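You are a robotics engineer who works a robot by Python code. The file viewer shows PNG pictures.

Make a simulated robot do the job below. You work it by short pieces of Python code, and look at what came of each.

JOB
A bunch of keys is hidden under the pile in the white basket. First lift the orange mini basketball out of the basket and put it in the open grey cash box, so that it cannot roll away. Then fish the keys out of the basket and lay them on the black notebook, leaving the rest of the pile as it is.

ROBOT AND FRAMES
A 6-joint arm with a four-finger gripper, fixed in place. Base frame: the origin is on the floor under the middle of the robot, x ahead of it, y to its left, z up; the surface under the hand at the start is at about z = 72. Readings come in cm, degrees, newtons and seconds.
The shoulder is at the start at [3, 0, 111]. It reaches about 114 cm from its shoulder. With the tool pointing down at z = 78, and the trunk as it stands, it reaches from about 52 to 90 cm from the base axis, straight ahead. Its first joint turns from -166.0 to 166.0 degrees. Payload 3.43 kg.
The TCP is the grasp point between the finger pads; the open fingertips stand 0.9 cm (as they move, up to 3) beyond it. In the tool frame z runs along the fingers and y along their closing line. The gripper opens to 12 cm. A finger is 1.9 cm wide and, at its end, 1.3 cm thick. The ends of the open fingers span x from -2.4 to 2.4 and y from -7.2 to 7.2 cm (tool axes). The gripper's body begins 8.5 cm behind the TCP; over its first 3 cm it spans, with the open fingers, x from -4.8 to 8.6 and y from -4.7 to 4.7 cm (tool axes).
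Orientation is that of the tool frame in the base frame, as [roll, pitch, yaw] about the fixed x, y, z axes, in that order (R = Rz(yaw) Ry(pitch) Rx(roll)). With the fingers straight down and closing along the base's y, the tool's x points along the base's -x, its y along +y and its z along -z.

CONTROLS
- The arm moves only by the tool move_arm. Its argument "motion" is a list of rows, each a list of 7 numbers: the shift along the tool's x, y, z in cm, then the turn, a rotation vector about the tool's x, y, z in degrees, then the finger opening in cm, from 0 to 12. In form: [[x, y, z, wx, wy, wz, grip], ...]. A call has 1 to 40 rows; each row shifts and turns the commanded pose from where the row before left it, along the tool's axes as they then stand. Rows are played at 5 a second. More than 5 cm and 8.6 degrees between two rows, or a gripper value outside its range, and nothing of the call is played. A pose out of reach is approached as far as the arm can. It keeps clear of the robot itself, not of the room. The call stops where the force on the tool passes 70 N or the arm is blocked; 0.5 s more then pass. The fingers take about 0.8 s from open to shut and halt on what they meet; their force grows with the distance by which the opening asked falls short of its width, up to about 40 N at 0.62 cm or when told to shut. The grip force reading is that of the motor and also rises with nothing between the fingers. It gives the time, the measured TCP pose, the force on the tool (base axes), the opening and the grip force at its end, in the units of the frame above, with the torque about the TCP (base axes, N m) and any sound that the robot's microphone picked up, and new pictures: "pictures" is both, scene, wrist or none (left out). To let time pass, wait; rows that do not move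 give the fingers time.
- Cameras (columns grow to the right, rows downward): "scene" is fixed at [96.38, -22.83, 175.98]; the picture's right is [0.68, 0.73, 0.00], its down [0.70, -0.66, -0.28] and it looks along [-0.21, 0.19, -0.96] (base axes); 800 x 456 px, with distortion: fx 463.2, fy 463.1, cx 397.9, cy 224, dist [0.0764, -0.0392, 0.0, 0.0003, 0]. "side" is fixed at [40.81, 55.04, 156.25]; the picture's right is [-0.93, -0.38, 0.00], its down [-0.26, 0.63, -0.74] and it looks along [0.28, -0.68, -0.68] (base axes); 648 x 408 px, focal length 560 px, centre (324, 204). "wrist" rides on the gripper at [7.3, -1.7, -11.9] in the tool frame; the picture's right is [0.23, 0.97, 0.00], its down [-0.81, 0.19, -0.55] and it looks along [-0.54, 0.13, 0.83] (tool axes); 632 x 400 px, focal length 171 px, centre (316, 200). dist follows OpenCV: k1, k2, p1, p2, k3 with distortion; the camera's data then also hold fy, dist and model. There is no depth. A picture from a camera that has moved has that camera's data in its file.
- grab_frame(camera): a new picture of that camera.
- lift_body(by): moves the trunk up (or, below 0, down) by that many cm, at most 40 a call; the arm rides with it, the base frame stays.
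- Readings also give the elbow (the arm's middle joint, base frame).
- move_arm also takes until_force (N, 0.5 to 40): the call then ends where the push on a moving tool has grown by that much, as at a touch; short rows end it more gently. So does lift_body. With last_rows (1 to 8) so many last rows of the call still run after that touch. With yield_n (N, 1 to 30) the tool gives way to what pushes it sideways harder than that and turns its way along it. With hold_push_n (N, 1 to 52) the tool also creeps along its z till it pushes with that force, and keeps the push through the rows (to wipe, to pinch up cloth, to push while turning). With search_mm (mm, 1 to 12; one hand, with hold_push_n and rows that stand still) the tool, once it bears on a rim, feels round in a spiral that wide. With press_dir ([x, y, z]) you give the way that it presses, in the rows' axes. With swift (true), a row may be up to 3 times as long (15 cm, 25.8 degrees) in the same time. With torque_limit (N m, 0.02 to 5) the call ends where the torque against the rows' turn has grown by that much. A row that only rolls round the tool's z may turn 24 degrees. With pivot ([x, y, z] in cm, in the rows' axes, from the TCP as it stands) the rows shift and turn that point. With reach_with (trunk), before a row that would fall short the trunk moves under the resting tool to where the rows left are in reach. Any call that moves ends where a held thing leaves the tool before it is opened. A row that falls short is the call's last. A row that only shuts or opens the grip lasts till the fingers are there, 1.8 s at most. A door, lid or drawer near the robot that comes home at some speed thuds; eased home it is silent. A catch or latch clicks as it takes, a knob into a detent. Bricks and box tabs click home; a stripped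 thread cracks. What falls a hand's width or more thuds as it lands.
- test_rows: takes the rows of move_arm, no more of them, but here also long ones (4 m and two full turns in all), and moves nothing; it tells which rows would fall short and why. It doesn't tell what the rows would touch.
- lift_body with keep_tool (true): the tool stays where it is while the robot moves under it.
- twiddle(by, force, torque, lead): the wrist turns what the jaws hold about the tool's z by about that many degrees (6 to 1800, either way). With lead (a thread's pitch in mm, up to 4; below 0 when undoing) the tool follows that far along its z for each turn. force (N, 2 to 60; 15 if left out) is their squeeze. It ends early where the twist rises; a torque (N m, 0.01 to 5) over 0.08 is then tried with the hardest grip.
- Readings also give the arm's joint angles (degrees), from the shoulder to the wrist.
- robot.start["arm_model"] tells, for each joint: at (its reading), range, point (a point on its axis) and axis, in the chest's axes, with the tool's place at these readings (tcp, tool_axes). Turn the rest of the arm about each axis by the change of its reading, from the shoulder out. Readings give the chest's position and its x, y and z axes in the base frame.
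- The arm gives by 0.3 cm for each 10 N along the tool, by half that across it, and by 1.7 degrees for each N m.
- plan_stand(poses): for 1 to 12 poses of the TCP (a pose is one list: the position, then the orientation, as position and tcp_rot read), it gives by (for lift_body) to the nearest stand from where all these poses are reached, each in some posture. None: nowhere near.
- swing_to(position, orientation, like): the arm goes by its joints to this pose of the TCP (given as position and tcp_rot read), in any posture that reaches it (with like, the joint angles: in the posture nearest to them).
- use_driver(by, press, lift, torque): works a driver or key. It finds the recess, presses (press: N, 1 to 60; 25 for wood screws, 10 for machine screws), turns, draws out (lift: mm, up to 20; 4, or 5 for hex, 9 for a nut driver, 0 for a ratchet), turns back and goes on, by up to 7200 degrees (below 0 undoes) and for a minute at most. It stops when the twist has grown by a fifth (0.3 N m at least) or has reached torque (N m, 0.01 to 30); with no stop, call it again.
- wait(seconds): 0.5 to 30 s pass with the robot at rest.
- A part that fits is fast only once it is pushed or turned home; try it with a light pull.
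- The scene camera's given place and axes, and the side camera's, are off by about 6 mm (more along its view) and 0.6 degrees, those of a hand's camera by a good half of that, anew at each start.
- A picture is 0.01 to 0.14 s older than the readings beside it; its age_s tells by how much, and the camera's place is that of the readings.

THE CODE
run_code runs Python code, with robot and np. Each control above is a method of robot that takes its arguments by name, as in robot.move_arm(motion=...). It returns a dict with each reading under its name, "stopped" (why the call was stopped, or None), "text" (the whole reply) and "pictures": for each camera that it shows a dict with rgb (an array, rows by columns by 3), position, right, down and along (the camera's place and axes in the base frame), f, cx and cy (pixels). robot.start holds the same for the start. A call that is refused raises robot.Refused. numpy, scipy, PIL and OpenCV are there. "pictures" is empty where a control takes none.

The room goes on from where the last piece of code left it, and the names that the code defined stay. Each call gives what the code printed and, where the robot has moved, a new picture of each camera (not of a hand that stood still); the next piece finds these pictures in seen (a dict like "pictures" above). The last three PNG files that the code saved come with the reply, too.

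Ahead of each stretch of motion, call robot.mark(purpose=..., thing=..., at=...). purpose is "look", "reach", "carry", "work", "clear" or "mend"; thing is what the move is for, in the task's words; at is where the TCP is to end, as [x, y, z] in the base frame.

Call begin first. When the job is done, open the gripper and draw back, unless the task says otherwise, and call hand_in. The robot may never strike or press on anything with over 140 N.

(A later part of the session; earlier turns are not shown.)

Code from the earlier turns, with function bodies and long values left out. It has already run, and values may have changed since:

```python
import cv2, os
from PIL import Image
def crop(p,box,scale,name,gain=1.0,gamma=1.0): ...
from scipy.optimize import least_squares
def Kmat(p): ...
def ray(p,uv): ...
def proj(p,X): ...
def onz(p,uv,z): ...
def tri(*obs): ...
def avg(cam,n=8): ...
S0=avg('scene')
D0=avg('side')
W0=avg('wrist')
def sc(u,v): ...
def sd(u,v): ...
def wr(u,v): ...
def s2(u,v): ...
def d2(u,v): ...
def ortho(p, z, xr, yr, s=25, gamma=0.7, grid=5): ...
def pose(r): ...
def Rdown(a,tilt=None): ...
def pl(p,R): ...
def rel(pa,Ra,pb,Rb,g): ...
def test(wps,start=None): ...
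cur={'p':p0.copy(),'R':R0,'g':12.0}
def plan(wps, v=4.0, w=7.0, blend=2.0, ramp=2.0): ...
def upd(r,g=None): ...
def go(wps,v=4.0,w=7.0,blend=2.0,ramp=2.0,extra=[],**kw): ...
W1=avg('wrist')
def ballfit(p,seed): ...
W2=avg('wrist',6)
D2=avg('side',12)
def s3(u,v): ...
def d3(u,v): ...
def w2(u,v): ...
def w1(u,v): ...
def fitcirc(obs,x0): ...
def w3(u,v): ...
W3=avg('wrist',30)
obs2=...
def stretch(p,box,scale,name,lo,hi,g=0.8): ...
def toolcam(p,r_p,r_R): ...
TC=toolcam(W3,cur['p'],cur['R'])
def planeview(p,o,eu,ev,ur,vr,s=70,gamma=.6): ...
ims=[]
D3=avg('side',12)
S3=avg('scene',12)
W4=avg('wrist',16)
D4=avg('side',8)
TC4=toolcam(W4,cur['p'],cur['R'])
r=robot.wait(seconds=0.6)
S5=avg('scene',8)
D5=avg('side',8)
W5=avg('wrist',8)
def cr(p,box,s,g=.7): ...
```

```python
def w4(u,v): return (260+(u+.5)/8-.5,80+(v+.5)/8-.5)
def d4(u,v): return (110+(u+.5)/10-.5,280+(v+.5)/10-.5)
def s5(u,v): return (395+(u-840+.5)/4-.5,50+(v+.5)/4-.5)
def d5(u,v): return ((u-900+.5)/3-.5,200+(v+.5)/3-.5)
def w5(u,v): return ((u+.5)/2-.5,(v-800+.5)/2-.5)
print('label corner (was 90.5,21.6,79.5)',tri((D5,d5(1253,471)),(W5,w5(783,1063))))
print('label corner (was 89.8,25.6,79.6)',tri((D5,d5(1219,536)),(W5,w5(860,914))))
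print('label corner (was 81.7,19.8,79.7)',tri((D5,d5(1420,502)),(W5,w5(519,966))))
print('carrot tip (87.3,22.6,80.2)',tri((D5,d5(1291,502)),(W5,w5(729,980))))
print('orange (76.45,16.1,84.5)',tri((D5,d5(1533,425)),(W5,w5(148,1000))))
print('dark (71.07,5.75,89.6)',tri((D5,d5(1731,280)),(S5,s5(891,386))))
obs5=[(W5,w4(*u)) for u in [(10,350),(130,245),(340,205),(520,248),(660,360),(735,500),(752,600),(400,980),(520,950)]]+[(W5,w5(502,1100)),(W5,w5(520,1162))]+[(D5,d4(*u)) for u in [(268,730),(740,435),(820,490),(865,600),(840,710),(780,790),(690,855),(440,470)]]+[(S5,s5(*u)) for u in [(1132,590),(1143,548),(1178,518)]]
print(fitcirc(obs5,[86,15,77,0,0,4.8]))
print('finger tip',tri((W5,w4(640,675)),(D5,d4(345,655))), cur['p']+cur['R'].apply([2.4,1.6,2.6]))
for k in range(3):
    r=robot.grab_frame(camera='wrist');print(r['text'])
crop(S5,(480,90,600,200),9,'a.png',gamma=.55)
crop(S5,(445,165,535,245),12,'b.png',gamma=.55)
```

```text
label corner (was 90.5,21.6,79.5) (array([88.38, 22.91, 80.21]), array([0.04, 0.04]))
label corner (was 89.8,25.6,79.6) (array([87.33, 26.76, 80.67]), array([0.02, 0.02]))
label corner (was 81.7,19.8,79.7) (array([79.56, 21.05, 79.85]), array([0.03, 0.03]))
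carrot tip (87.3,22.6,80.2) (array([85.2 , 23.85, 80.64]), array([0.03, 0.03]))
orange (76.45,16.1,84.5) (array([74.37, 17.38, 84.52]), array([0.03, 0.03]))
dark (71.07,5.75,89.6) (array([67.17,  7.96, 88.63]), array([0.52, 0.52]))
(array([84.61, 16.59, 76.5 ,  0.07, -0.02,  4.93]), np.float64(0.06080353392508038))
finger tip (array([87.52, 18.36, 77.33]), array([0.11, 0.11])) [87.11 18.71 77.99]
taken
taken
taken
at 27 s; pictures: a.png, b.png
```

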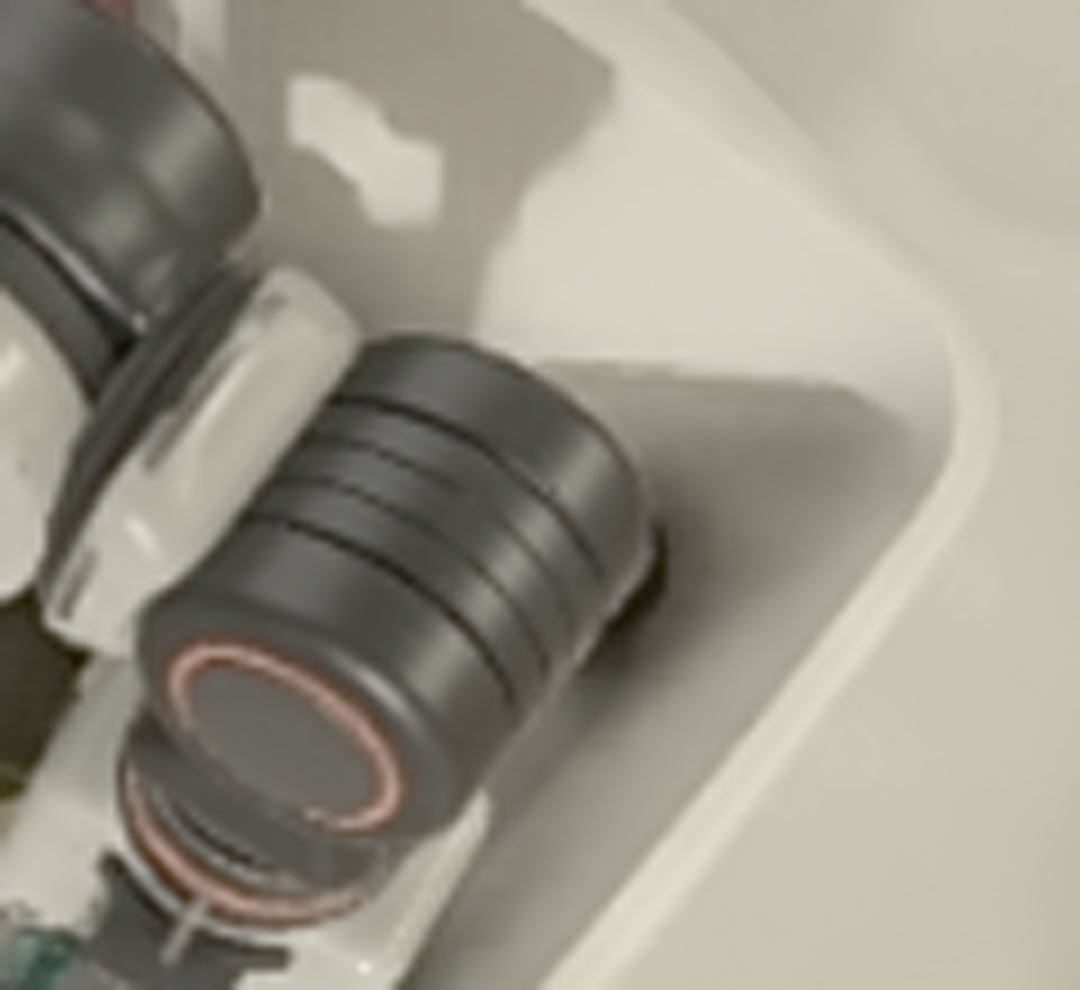

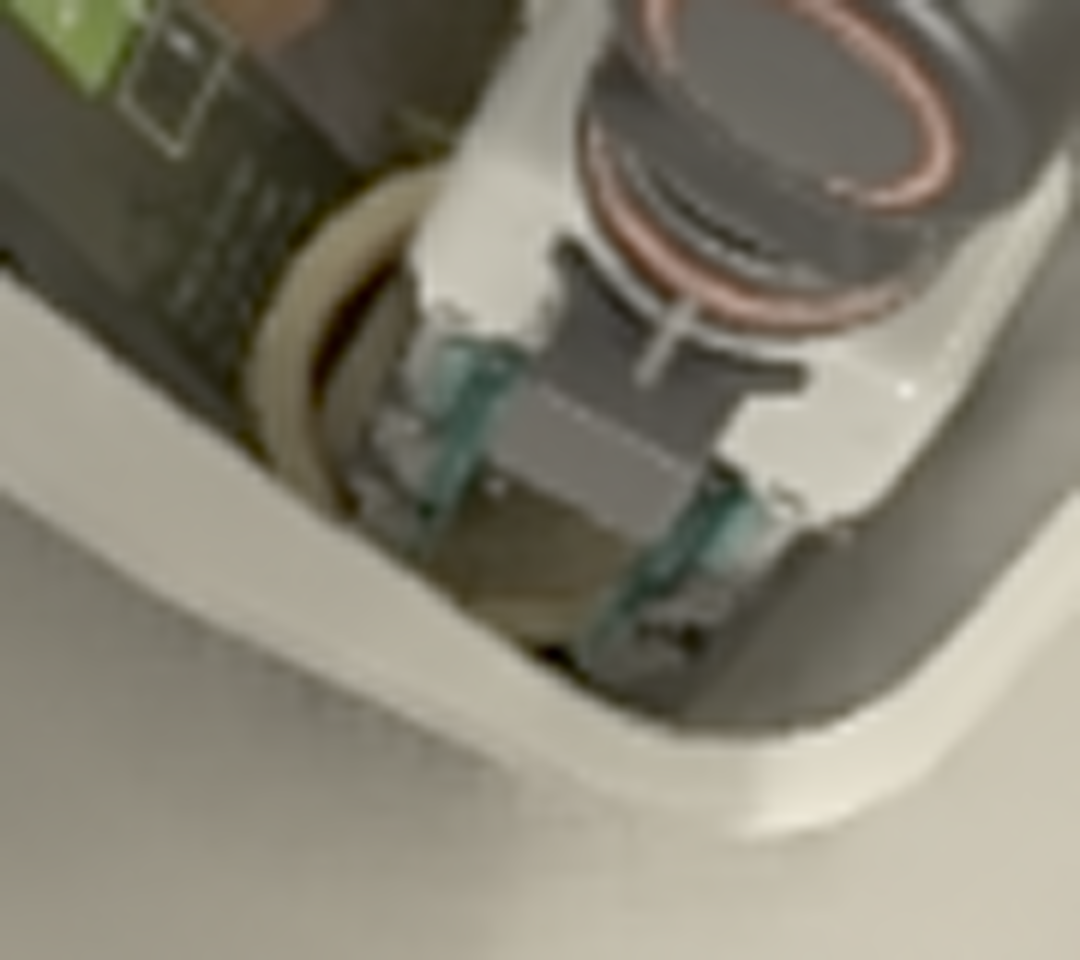

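```python
def w2f(u,v): return ((u+.5)/2-.5,(v+.5)/2-.5)
print('before W2+D0')
for a,b in [((446,433),(796,254)),((396,522),(839,79)),((661,467),(515,243)),((493,472),(713,191)),((812,364),(248,381))]:
    print(tri((D0,sd(*a)),(W2,w2f(*b))))
def fitcirc_r(obs,x0,r,flat=False):
    def f(x):
        c=x[:3];n=np.array([0,0,1.]) if flat else np.array([x[3],x[4],1.]);n/=np.linalg.norm(n);res=[]
        for p,uv in obs:
            o,d=ray(p,uv);X=o+d*((c-o)@n)/(d@n);res.append(np.linalg.norm(X-c)-r)
        return res
    s=least_squares(f,x0);return s.x,np.std(s.fun)
o3=[o for o in obs2 if o[0] is W3];o5=[o for o in obs5 if o[0] is W5]
for rr in (4.7,4.8,4.9):
    print(rr,fitcirc_r(o3,[86,15,77,0,0],rr),fitcirc_r(o5,[86,15,77,0,0],rr))
print(fitcirc_r([o for o in obs5 if o[0] is not W5],[86,15,77,0,0],4.83))
# rim: far-right corner before/after
a=np.hstack([ortho(p,84.3,(60,102),(0,45),s=16) for p in (S3,D3)]);b=np.hstack([ortho(p,84.3,(60,102),(0,45),s=16) for p in (S5,D5)])
Image.fromarray(np.vstack([a,b])).save('a.png')
Image.fromarray(np.hstack([ortho(p,76.6,(77,94),(8,25),s=32,gamma=0.55,grid=2) for p in (W5,S5,D5)])).save('b.png')
```

```text
before W2+D0
(array([90.14, 22.07, 80.41]), array([0.04, 0.04]))
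(array([89.19, 26.04, 80.63]), array([0.05, 0.05]))
(array([81.47, 20.26, 80.4 ]), array([0.08, 0.08]))
(array([86.89, 23.09, 81.09]), array([0.01, 0.01]))
(array([76.32, 16.41, 84.73]), array([0.13, 0.13]))
4.7 (array([86.45, 16.07, 77.79, -0.01, -0.15]), np.float64(0.020059060087457753)) (array([84.51, 16.91, 77.34,  0.05, -0.03]), np.float64(0.01833777321687755))
4.8 (array([86.49, 16.  , 77.33, -0.01, -0.15]), np.float64(0.020485848601132967)) (array([84.55, 16.79, 77.02,  0.05, -0.03]), np.float64(0.01872793860417739))
4.9 (array([86.54, 15.93, 76.86, -0.01, -0.15]), np.float64(0.020912637113240744)) (array([84.59, 16.67, 76.69,  0.05, -0.03]), np.float64(0.019118103992569906))
(array([84.54, 16.5 , 76.54,  0.04, -0.03]), np.float64(0.03531340910186151))
at 27 s; pictures: a.png, b.png
```

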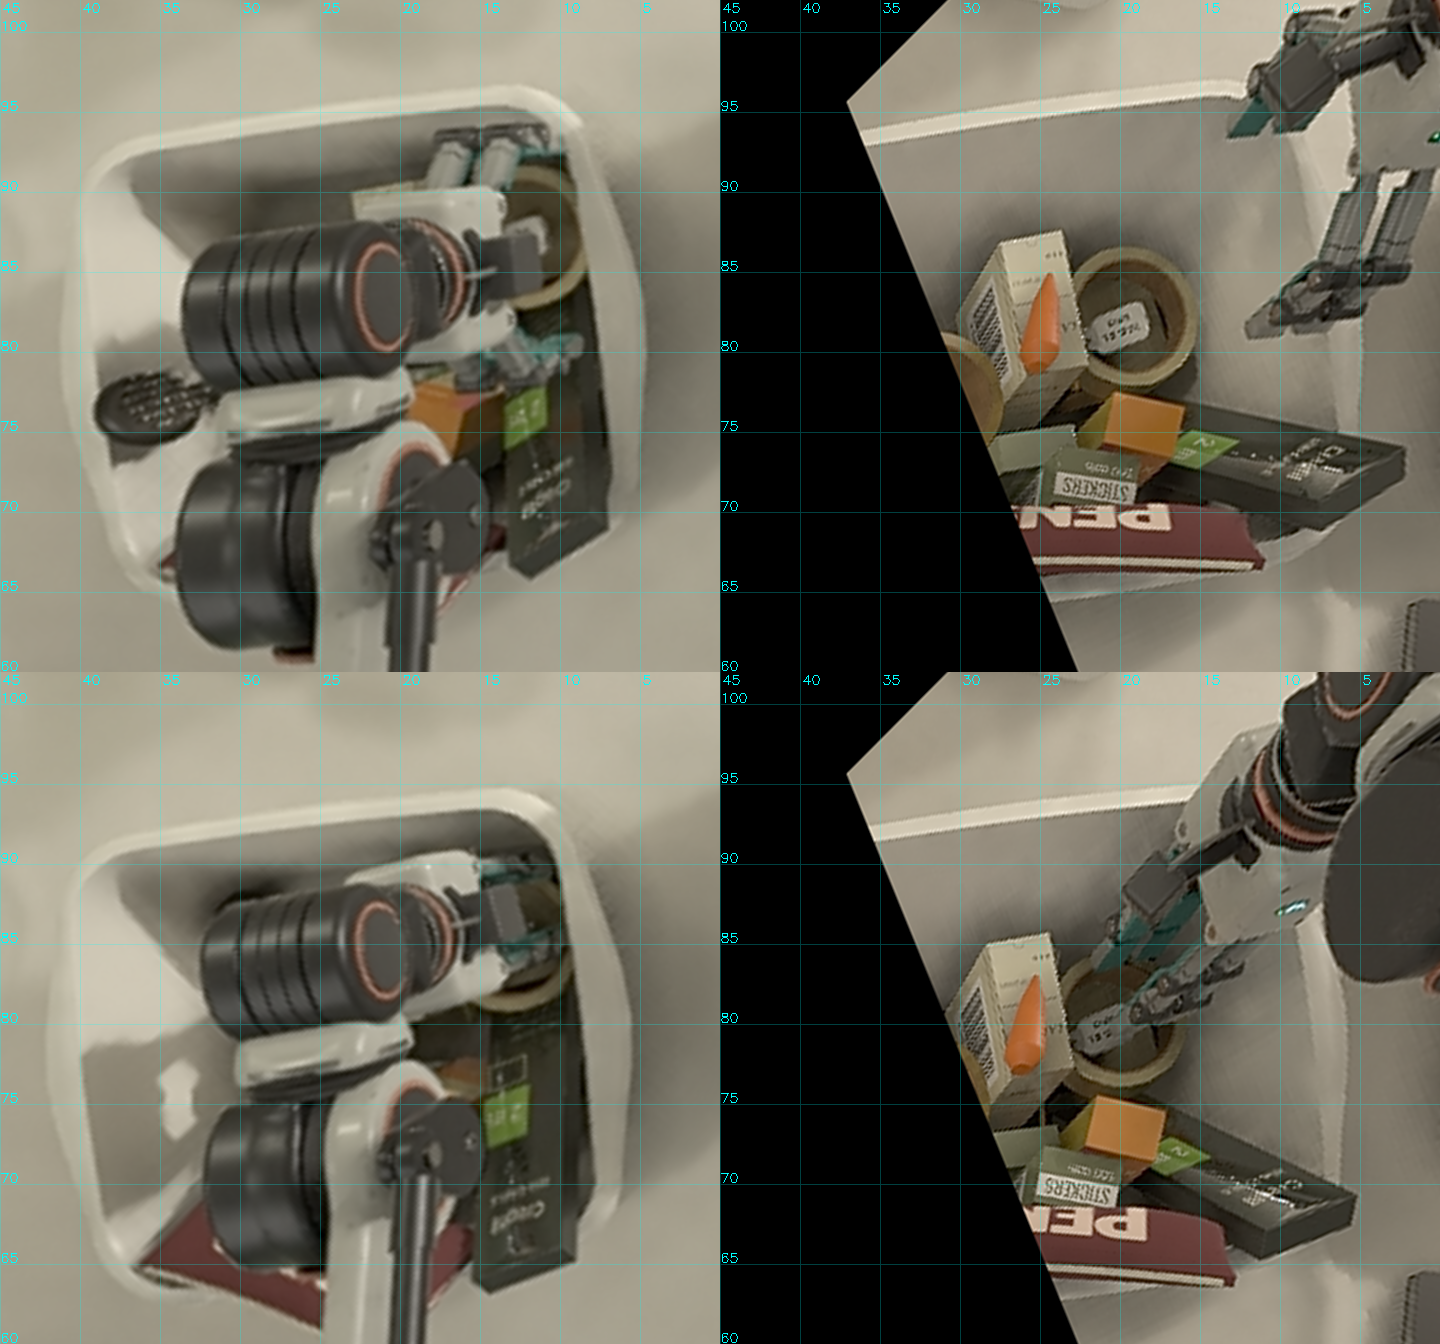

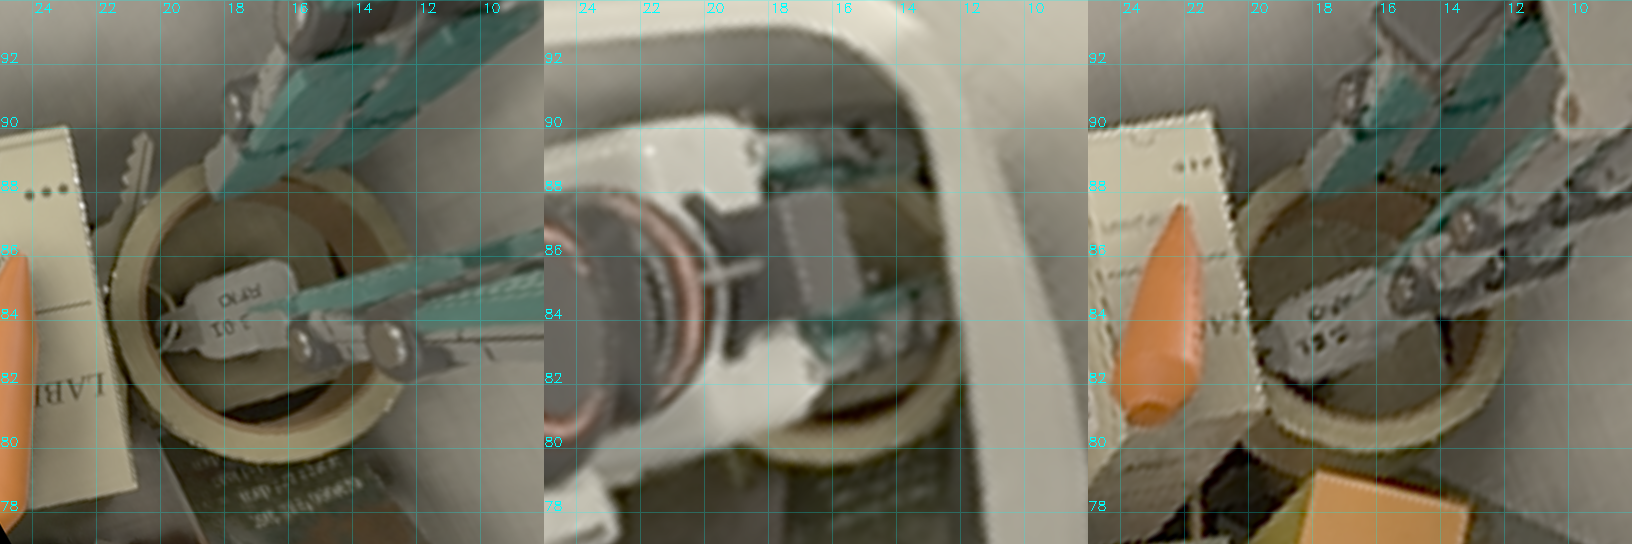

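```python
for n,a,b in [('01',(338,525),(584,750)),('D',(397,565),(537,725)),('F',(390,620),(547,685)),('sh far',(476,520),(483,765)),('sh near',(265,475),(640,785)),('neck',(385,475),(550,805))]:
    print(n,tri((W4,w4(*a)),(D4,d4(*b))))
for n,a,b in [('01',(655,570),(592,465)),('D',(710,595),(556,440)),('neck',(683,515),(565,500))]:
    print('old',n,tri((W3,w3(*a)),(D2,d3(*b))))
inner=[(W4,w4(*u)) for u in [(20,620),(48,480),(120,392),(230,338),(330,320),(450,340),(550,398),(630,495),(662,600),(665,660),(530,885),(440,925),(340,935),(60,790),(25,700)]]
for rr in(3.7,3.8,3.9):print(rr,fitcirc_r(inner,[85,16,77,0,0],rr))
for z in (75,75.5,76):
    print(z,[onz(W4,w4(*u),z)[:2] for u in [(262,485),(245,570),(477,530),(440,690),(375,745),(390,400)]])
stretch(W4,(275,105,355,205),12,'a.png',0,130)
stretch(D4,(135,315,200,375),16,'b.png',0,130)
```

```text
01 (array([83.79, 17.64, 75.61]), array([0.14, 0.14]))
D (array([84.62, 17.66, 75.9 ]), array([0.13, 0.13]))
F (array([84.86, 17.  , 75.95]), array([0.15, 0.15]))
sh far (array([85.2 , 18.51, 75.6 ]), array([0.16, 0.16]))
sh near (array([82.77, 17.65, 75.21]), array([0.12, 0.12]))
neck (array([84.08, 18.34, 74.92]), array([0.08, 0.08]))
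old 01 (array([85.73, 16.83, 75.87]), array([0.08, 0.08]))
old D (array([86.61, 16.75, 76.03]), array([0.15, 0.15]))
old neck (array([85.85, 17.63, 75.77]), array([0.13, 0.13]))
3.7 (array([84.52, 16.89, 77.55,  0.06,  0.  ]), np.float64(0.028414994888482804))
3.8 (array([84.57, 16.74, 77.15,  0.06,  0.  ]), np.float64(0.029182967726778166))
3.9 (array([84.62, 16.58, 76.74,  0.06,  0.  ]), np.float64(0.029950940559541447))
75 [array([82.83, 17.58]), array([83.09, 16.5 ]), array([85.45, 18.41]), array([86.09, 16.3 ]), array([85.69, 15.15]), array([83.75, 19.25])]
75.5 [array([82.83, 17.72]), array([83.08, 16.68]), array([85.37, 18.53]), array([85.99, 16.48]), array([85.61, 15.36]), array([83.72, 19.34])]
76 [array([82.82, 17.86]), array([83.07, 16.85]), array([85.29, 18.65]), array([85.89, 16.66]), array([85.52, 15.58]), array([83.69, 19.43])]
at 27 s; pictures: a.png, b.png
```

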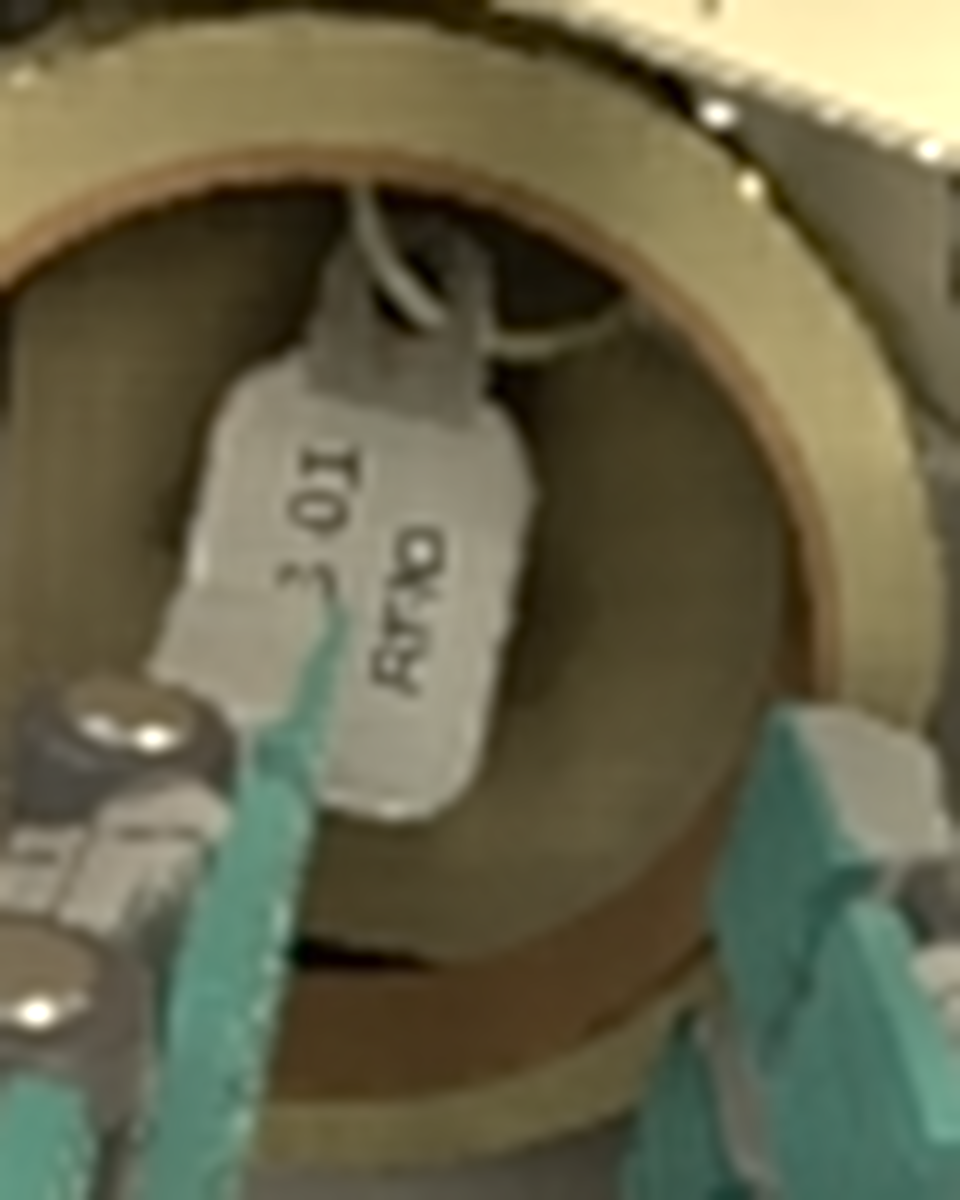

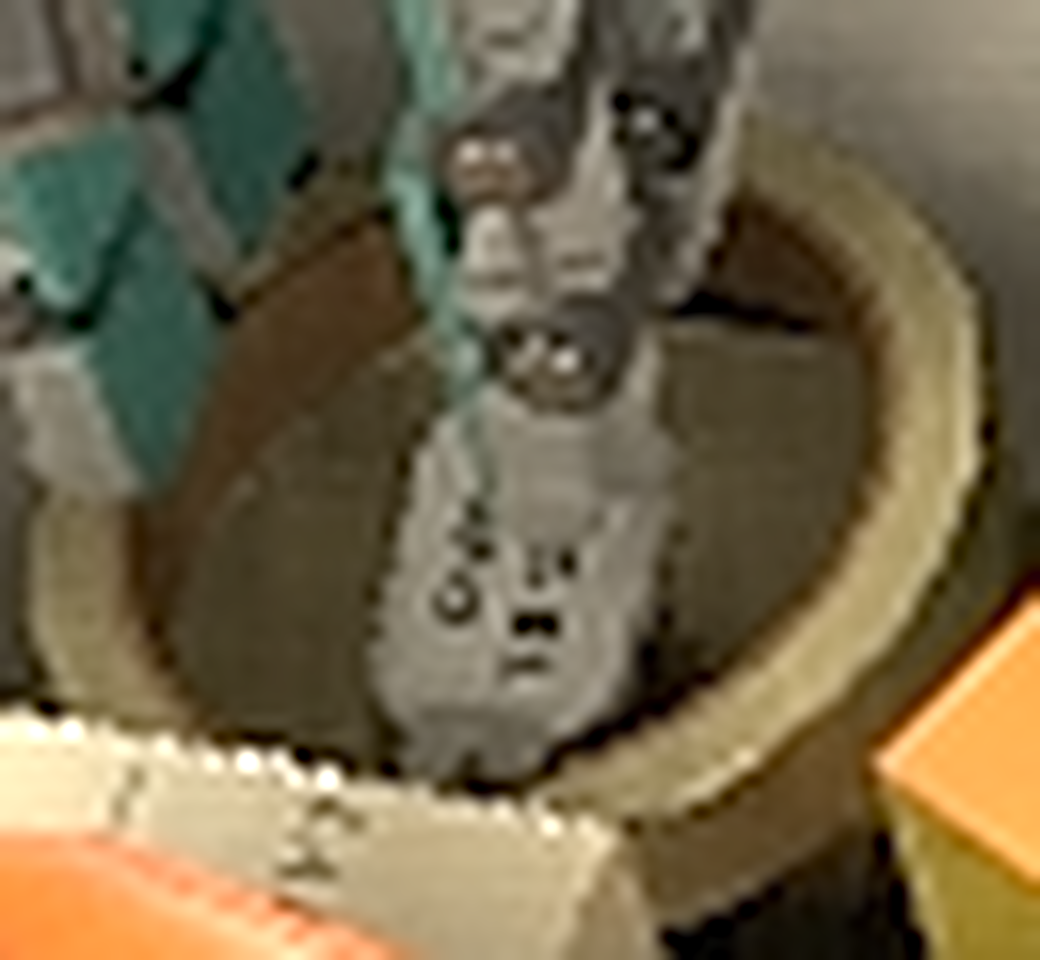

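```python
robot.mark(purpose='reach',thing='bunch of keys',at=[84.4,16.8,78.2])
r=go([([85.5,16.3,81.1],Rdown(16),3.4),([84.38,16.78,80.9],Rdown(16),3.4)],v=0.8,ramp=1,blend=.3)
def look(z=77.1,name='a.png'):
    W=avg('wrist',10);im=cr(W,(255,90,375,220),9,.55).copy()
    def pt(X): 
        u=proj(W,X)[0];return (int((u[0]-255+.5)*9),int((u[1]-90+.5)*9))
    for y0,y1 in((-2.65,-1.5),(1.65,2.85)):
        c=[cur['p']+cur['R'].apply([x,y,2.7]) for x,y in((2.33,y0),(2.33,y1),(-2.47,y1),(-2.47,y0))]
        for zz,col in((z,(255,255,0)),(z-1.3,(255,0,0))):
            cv2.polylines(im,[np.array([pt([q[0],q[1],zz]) for q in c])],True,col,1)
    Image.fromarray(im).save(name);return W
W6=look()
```

```text
time_s: 28.0
position: [84.42, 16.71, 80.77]
tcp_rot: [179.7, -0.1, 106.3]
contact_force: [0.0, 0.0, -0.3]
wrist_torque: [-0.01, 0.0, 0.0]
gripper_width: 3.34
gripper_force: 0.1
joint angles: [-11.5, 70.8, 0.0, 119.9, 0.2, 89.6, 85.4]
elbow: [41.25, 7.88, 124.55]
joints allow a turn about the tool's z of: [80.0, -250.0]
trunk travel left (down, up): [-9.7, 44.3]
chest position: [0.53, 0.18, 110.98]
chest axes: [[1.0, 0.0, -0.0044], [0.0, 1.0, -0.0014], [0.0044, 0.0014, 1.0]]
at 28 s; pictures: scene, wrist, side, a.png
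```

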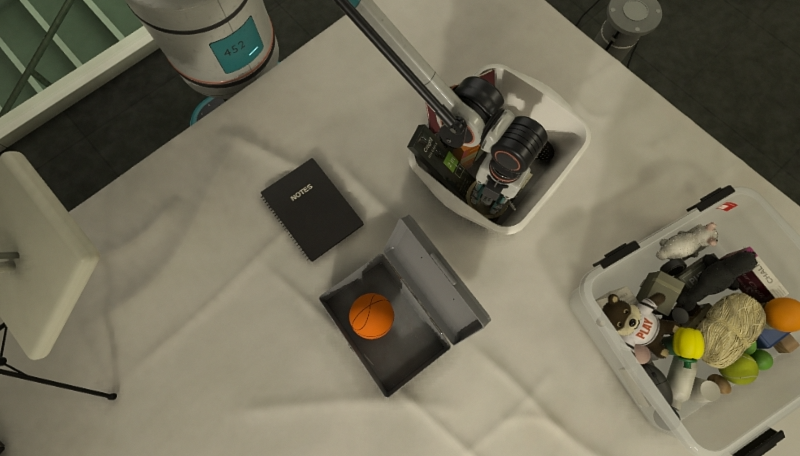

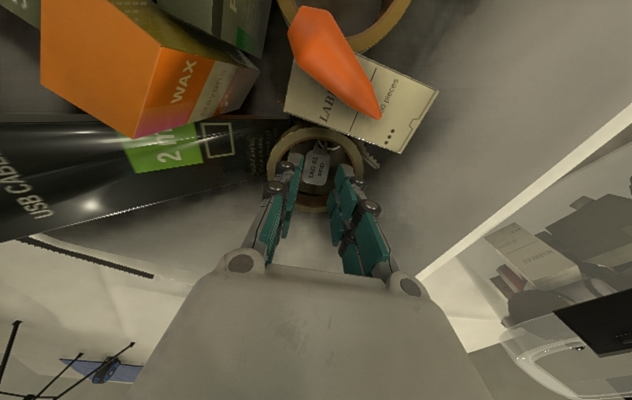

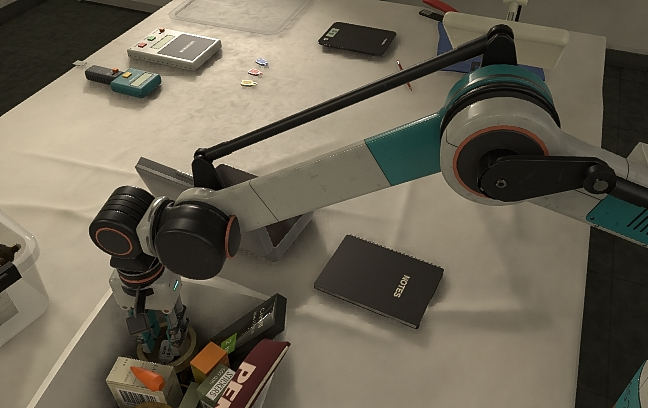

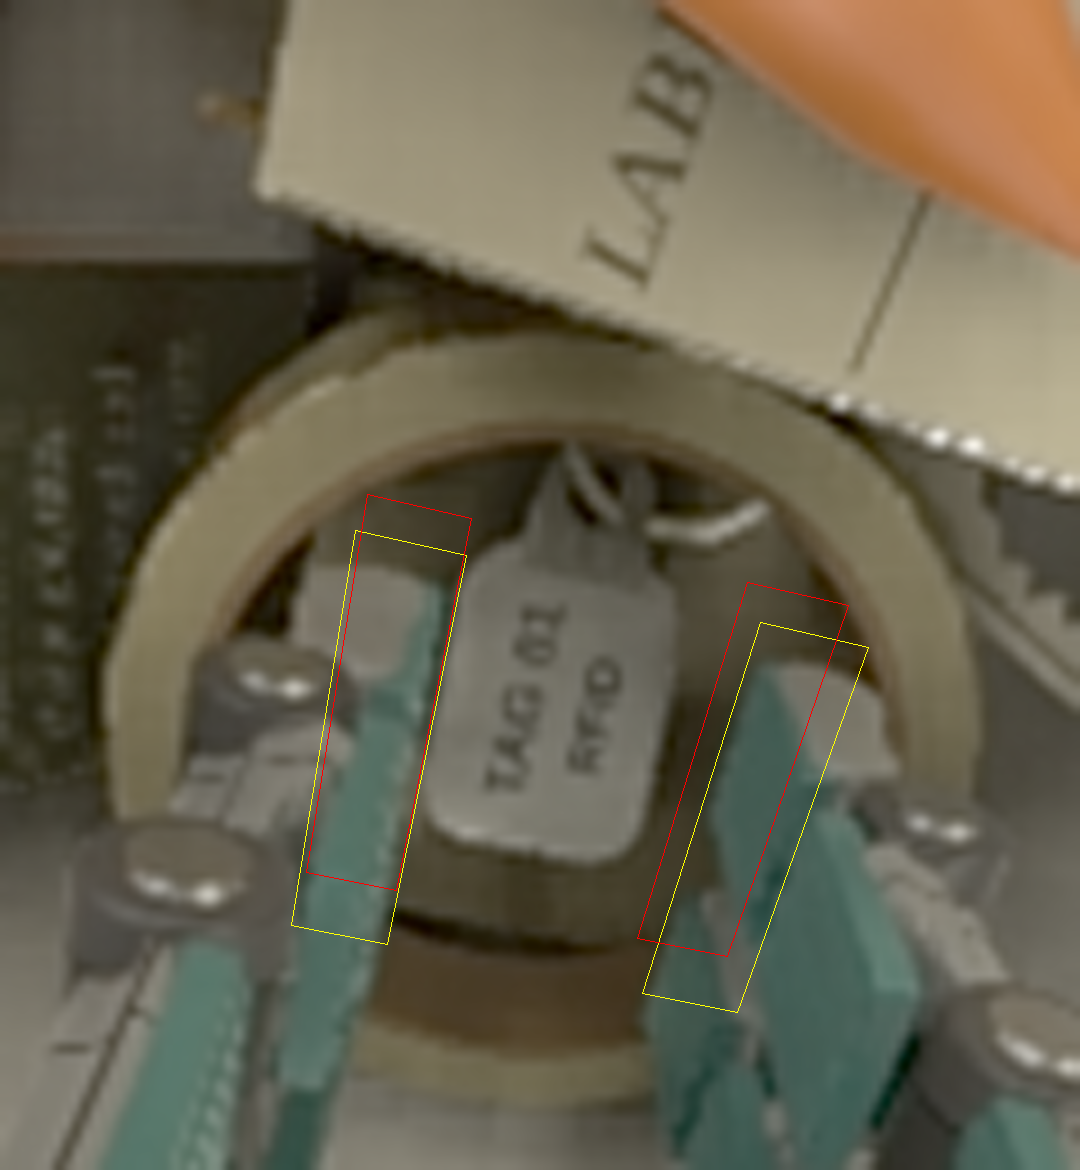

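```python
print({k:v for k,v in TC4.items() if k!='rgb'})
def w6(u,v): return (255+(u+.5)/9-.5,90+(v+.5)/9-.5)
outer6=[(103,720),(130,580),(205,462),(350,372),(550,332),(700,355),(860,440),(950,560),(983,700),(975,780),(540,1105),(400,1085),(113,800)]
inner6=[(235,625),(320,520),(420,465),(550,443),(680,463),(790,520),(860,610),(888,700),(520,1050),(400,1028),(620,1043)]
for pts,rs in((outer6,(4.7,4.8,4.9)),(inner6,(3.7,3.8,3.9))):
    for rr in rs:
        print(rr,fitcirc_r([(W6,w6(*u)) for u in pts],[85,16,77,0,0],rr),fitcirc_r([(TC4,w6(*u)) for u in pts],[0,0,4,0,0],rr))
for z in(4.5,5,5.5):
    print(z,[onz(TC4,w6(*u),z)[:2] for u in[(462,590),(425,800),(675,620),(642,830),(540,858)]])
print(tri((W6,w6(540,635)),(W4,w4(338,525))))
D6=avg('side',8);S6=avg('scene',8)
Image.fromarray(np.hstack([cr(p,(95,290,235,408),6) for p in (D5,D6)])).save('a.png')
q=dict(TC4);q['rgb']=W6['rgb']
Image.fromarray(planeview(q,[0,0,3.8],[0,1,0],[-1,0,0],(-7,7),(-7,7),s=70)).save('b.png')
```

```text
{'position': array([  7.4 ,  -1.56, -11.94]), 'right': array([ 0.23,  0.97, -0.  ]), 'down': array([-0.81,  0.19, -0.55]), 'along': array([-0.54,  0.13,  0.83]), 'f': 171.2, 'cx': 316.0, 'cy': 200.0, 'age_s': 0.048}
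4.7 (array([84.19, 16.88, 77.6 ,  0.06, -0.07]), np.float64(0.022174611607551183)) (array([ 0.23,  0.04,  3.21,  0.08, -0.04]), np.float64(0.022172468248483207))
4.8 (array([84.27, 16.74, 77.28,  0.06, -0.07]), np.float64(0.022646411856023074)) (array([ 0.07,  0.08,  3.53,  0.08, -0.04]), np.float64(0.022644222888459988))
4.9 (array([84.34, 16.61, 76.95,  0.06, -0.07]), np.float64(0.02311821210081585)) (array([-0.08,  0.11,  3.85,  0.08, -0.04]), np.float64(0.02311597753505931))
3.7 (array([84.24, 16.9 , 77.67,  0.09, -0.04]), np.float64(0.01462966949657314)) (array([ 0.24,  0.09,  3.13,  0.06, -0.08]), np.float64(0.01462934955989513))
3.8 (array([84.34, 16.73, 77.27,  0.09, -0.04]), np.float64(0.015025065969729422)) (array([ 0.04,  0.14,  3.54,  0.06, -0.08]), np.float64(0.015024737385952025))
3.9 (array([84.43, 16.56, 76.86,  0.09, -0.04]), np.float64(0.015420462442161114)) (array([-0.15,  0.18,  3.95,  0.06, -0.08]), np.float64(0.015420125214139265))
4.5 [array([ 1.69, -1.23]), array([-0.9 , -1.16]), array([1.89, 1.12]), array([-0.7 ,  1.44]), array([-1.35,  0.34])]
5 [array([ 1.51, -1.22]), array([-1.15, -1.15]), array([1.73, 1.2 ]), array([-0.95,  1.53]), array([-1.62,  0.4 ])]
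5.5 [array([ 1.34, -1.21]), array([-1.41, -1.13]), array([1.56, 1.29]), array([-1.19,  1.63]), array([-1.88,  0.46])]
(array([83.88, 17.41, 74.58]), array([0.07, 0.07]))
at 28 s; pictures: a.png, b.png
```

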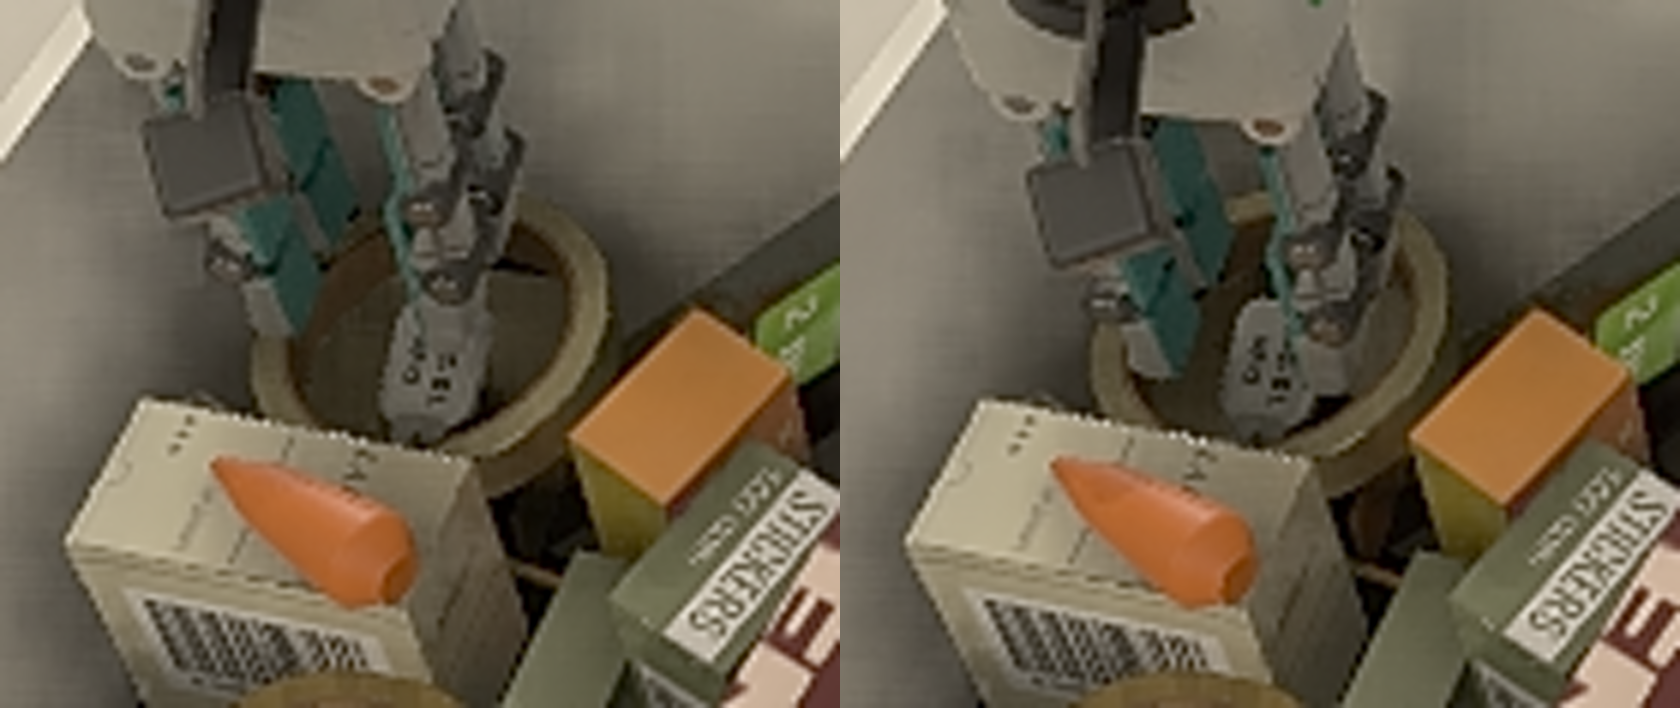

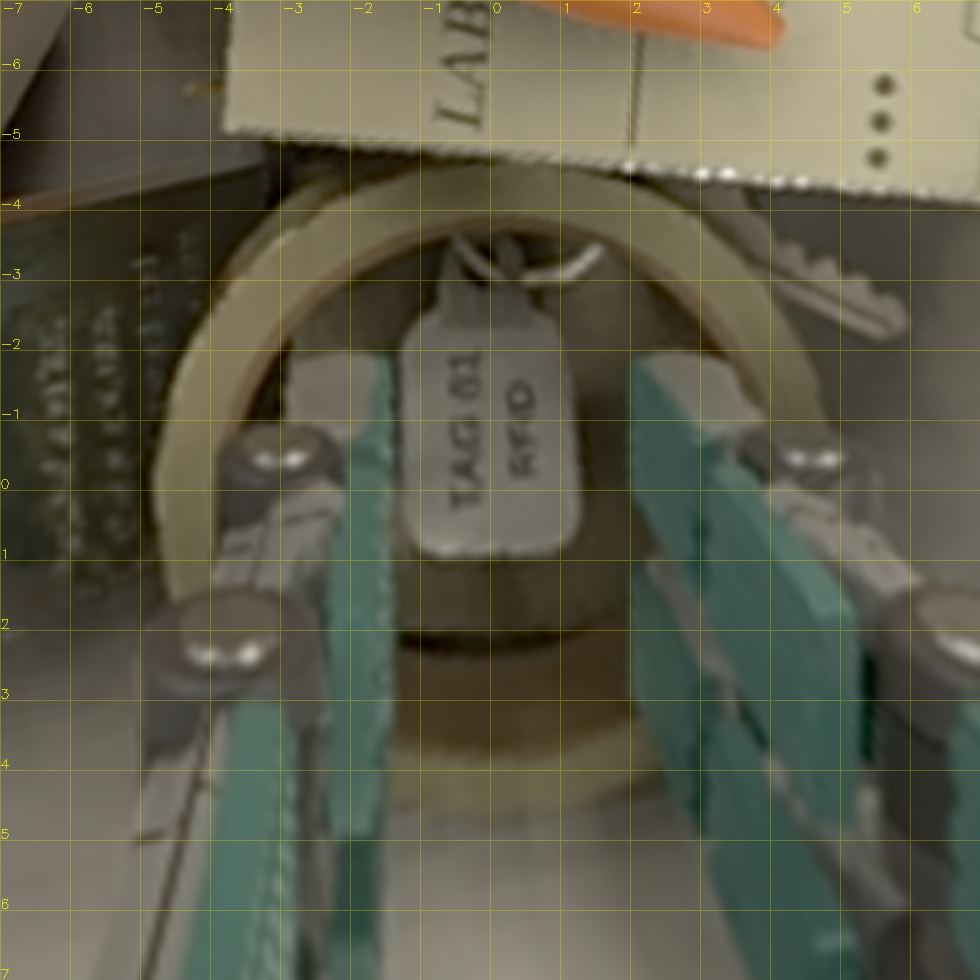

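```python
r=robot.move_arm(motion=[[0,0,0.2,0,0,0,3.4]]*15,until_force=2.5);upd(r,3.4)
def handview(z=3.0,name='b.png',n=8):
    W=avg('wrist',n);q=dict(TC4);q['rgb']=W['rgb']
    Image.fromarray(planeview(q,[0,0,z],[0,1,0],[-1,0,0],(-7,7),(-7,7),s=70,gamma=.55)).save(name);return W
W7=handview();D7=avg('side',6)
crop(D7,(110,290,220,390),9,'a.png',gamma=.55)
```

```text
time_s: 29.2
position: [84.4, 16.72, 80.46]
tcp_rot: [179.8, -0.1, 106.1]
contact_force: [0.5, -0.8, 0.2]
wrist_torque: [-0.02, 0.0, -0.05]
gripper_width: 3.36
gripper_force: 0.0
joint angles: [-11.5, 71.2, 0.0, 119.9, 0.2, 89.6, 85.4]
elbow: [41.56, 7.71, 124.61]
joints allow a turn about the tool's z of: [80.0, -250.0]
trunk travel left (down, up): [-9.7, 44.3]
chest position: [0.54, 0.18, 110.98]
chest axes: [[1.0, 0.0, -0.0045], [0.0, 1.0, -0.0014], [0.0045, 0.0014, 1.0]]
stopped in row 3: the force on the tool changed by as much as was asked; the commanded pose now lies on the row's line, as far along as the tool got
at 29 s; pictures: scene, wrist, side, b.png, a.png
```

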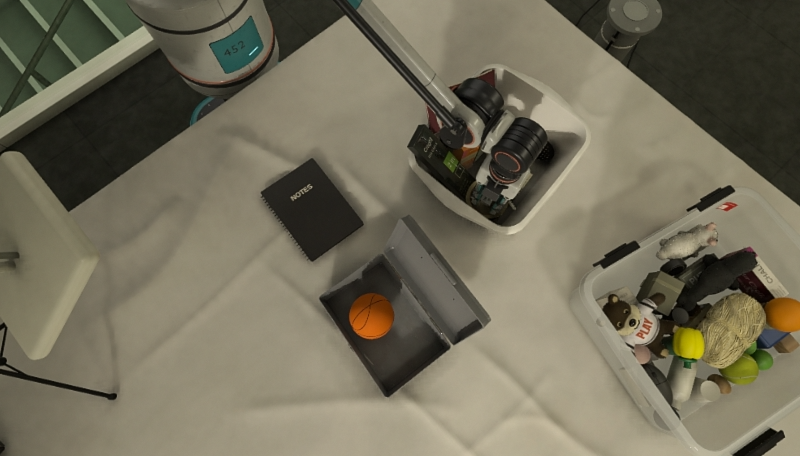

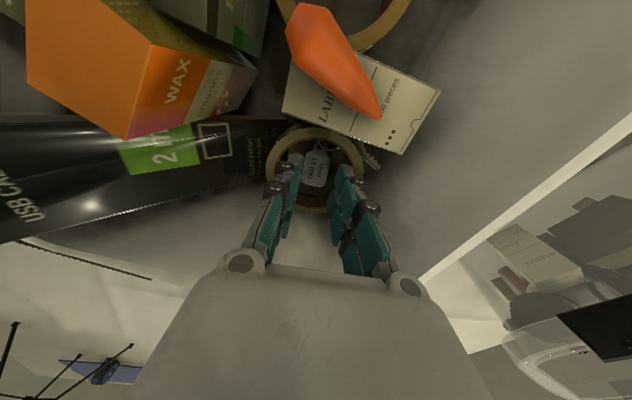

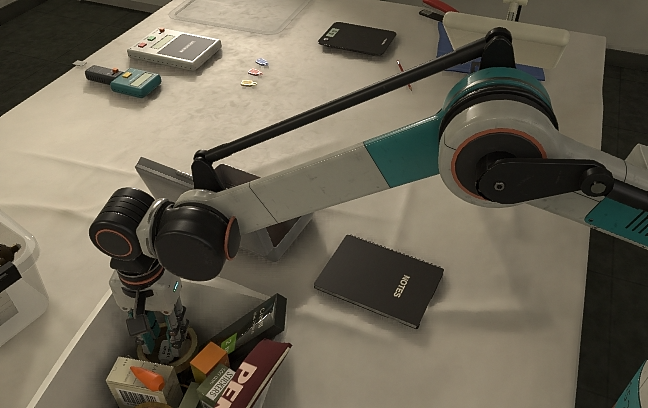

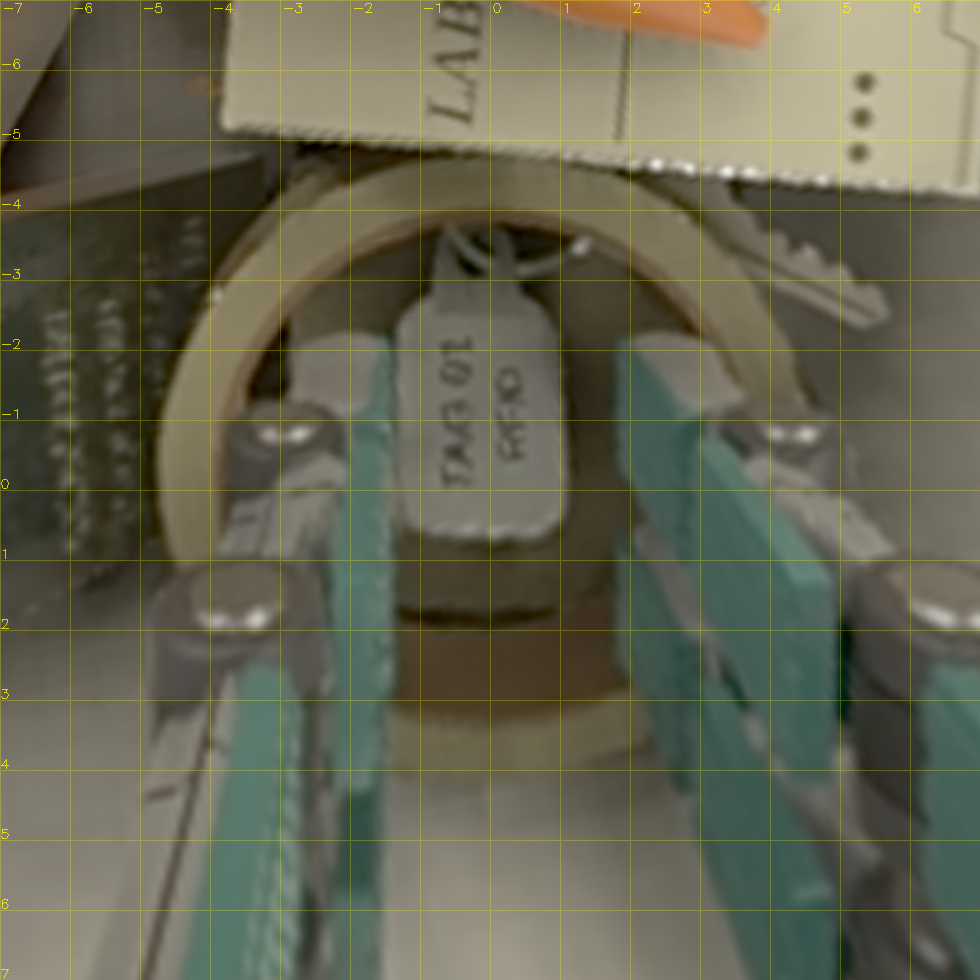

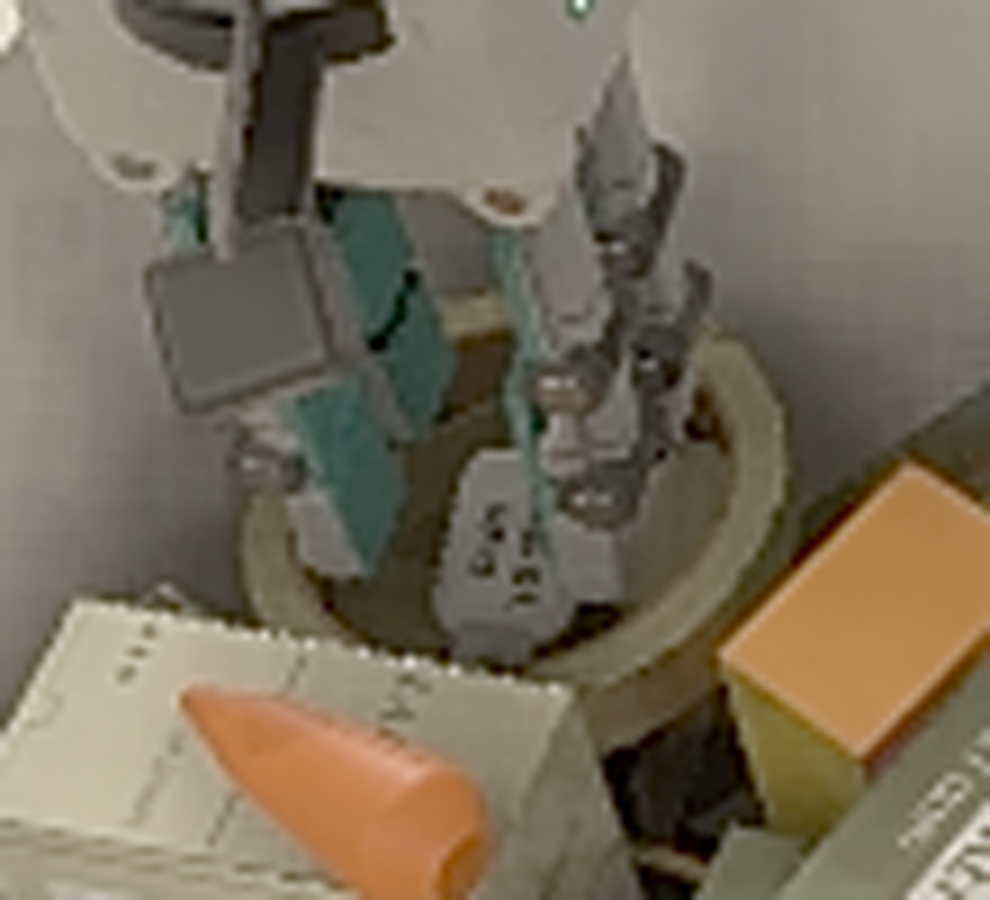

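```python
W7=avg('wrist',24);D7=avg('side',24);S7=avg('scene',16)
crop(W7,(255,110,375,260),8,'a.png',gamma=.5)
crop(D7,(125,310,205,380),14,'b.png',gamma=.5)
Image.fromarray(np.vstack([np.clip(np.abs(a['rgb']-b['rgb'])[240:408,0:320]*5,0,255).astype(np.uint8).repeat(3,0).repeat(3,1) for a,b in((D5,D6),(D6,D7))])).save('c.png')
```

```text
at 29 s; pictures: a.png, b.png, c.png
```

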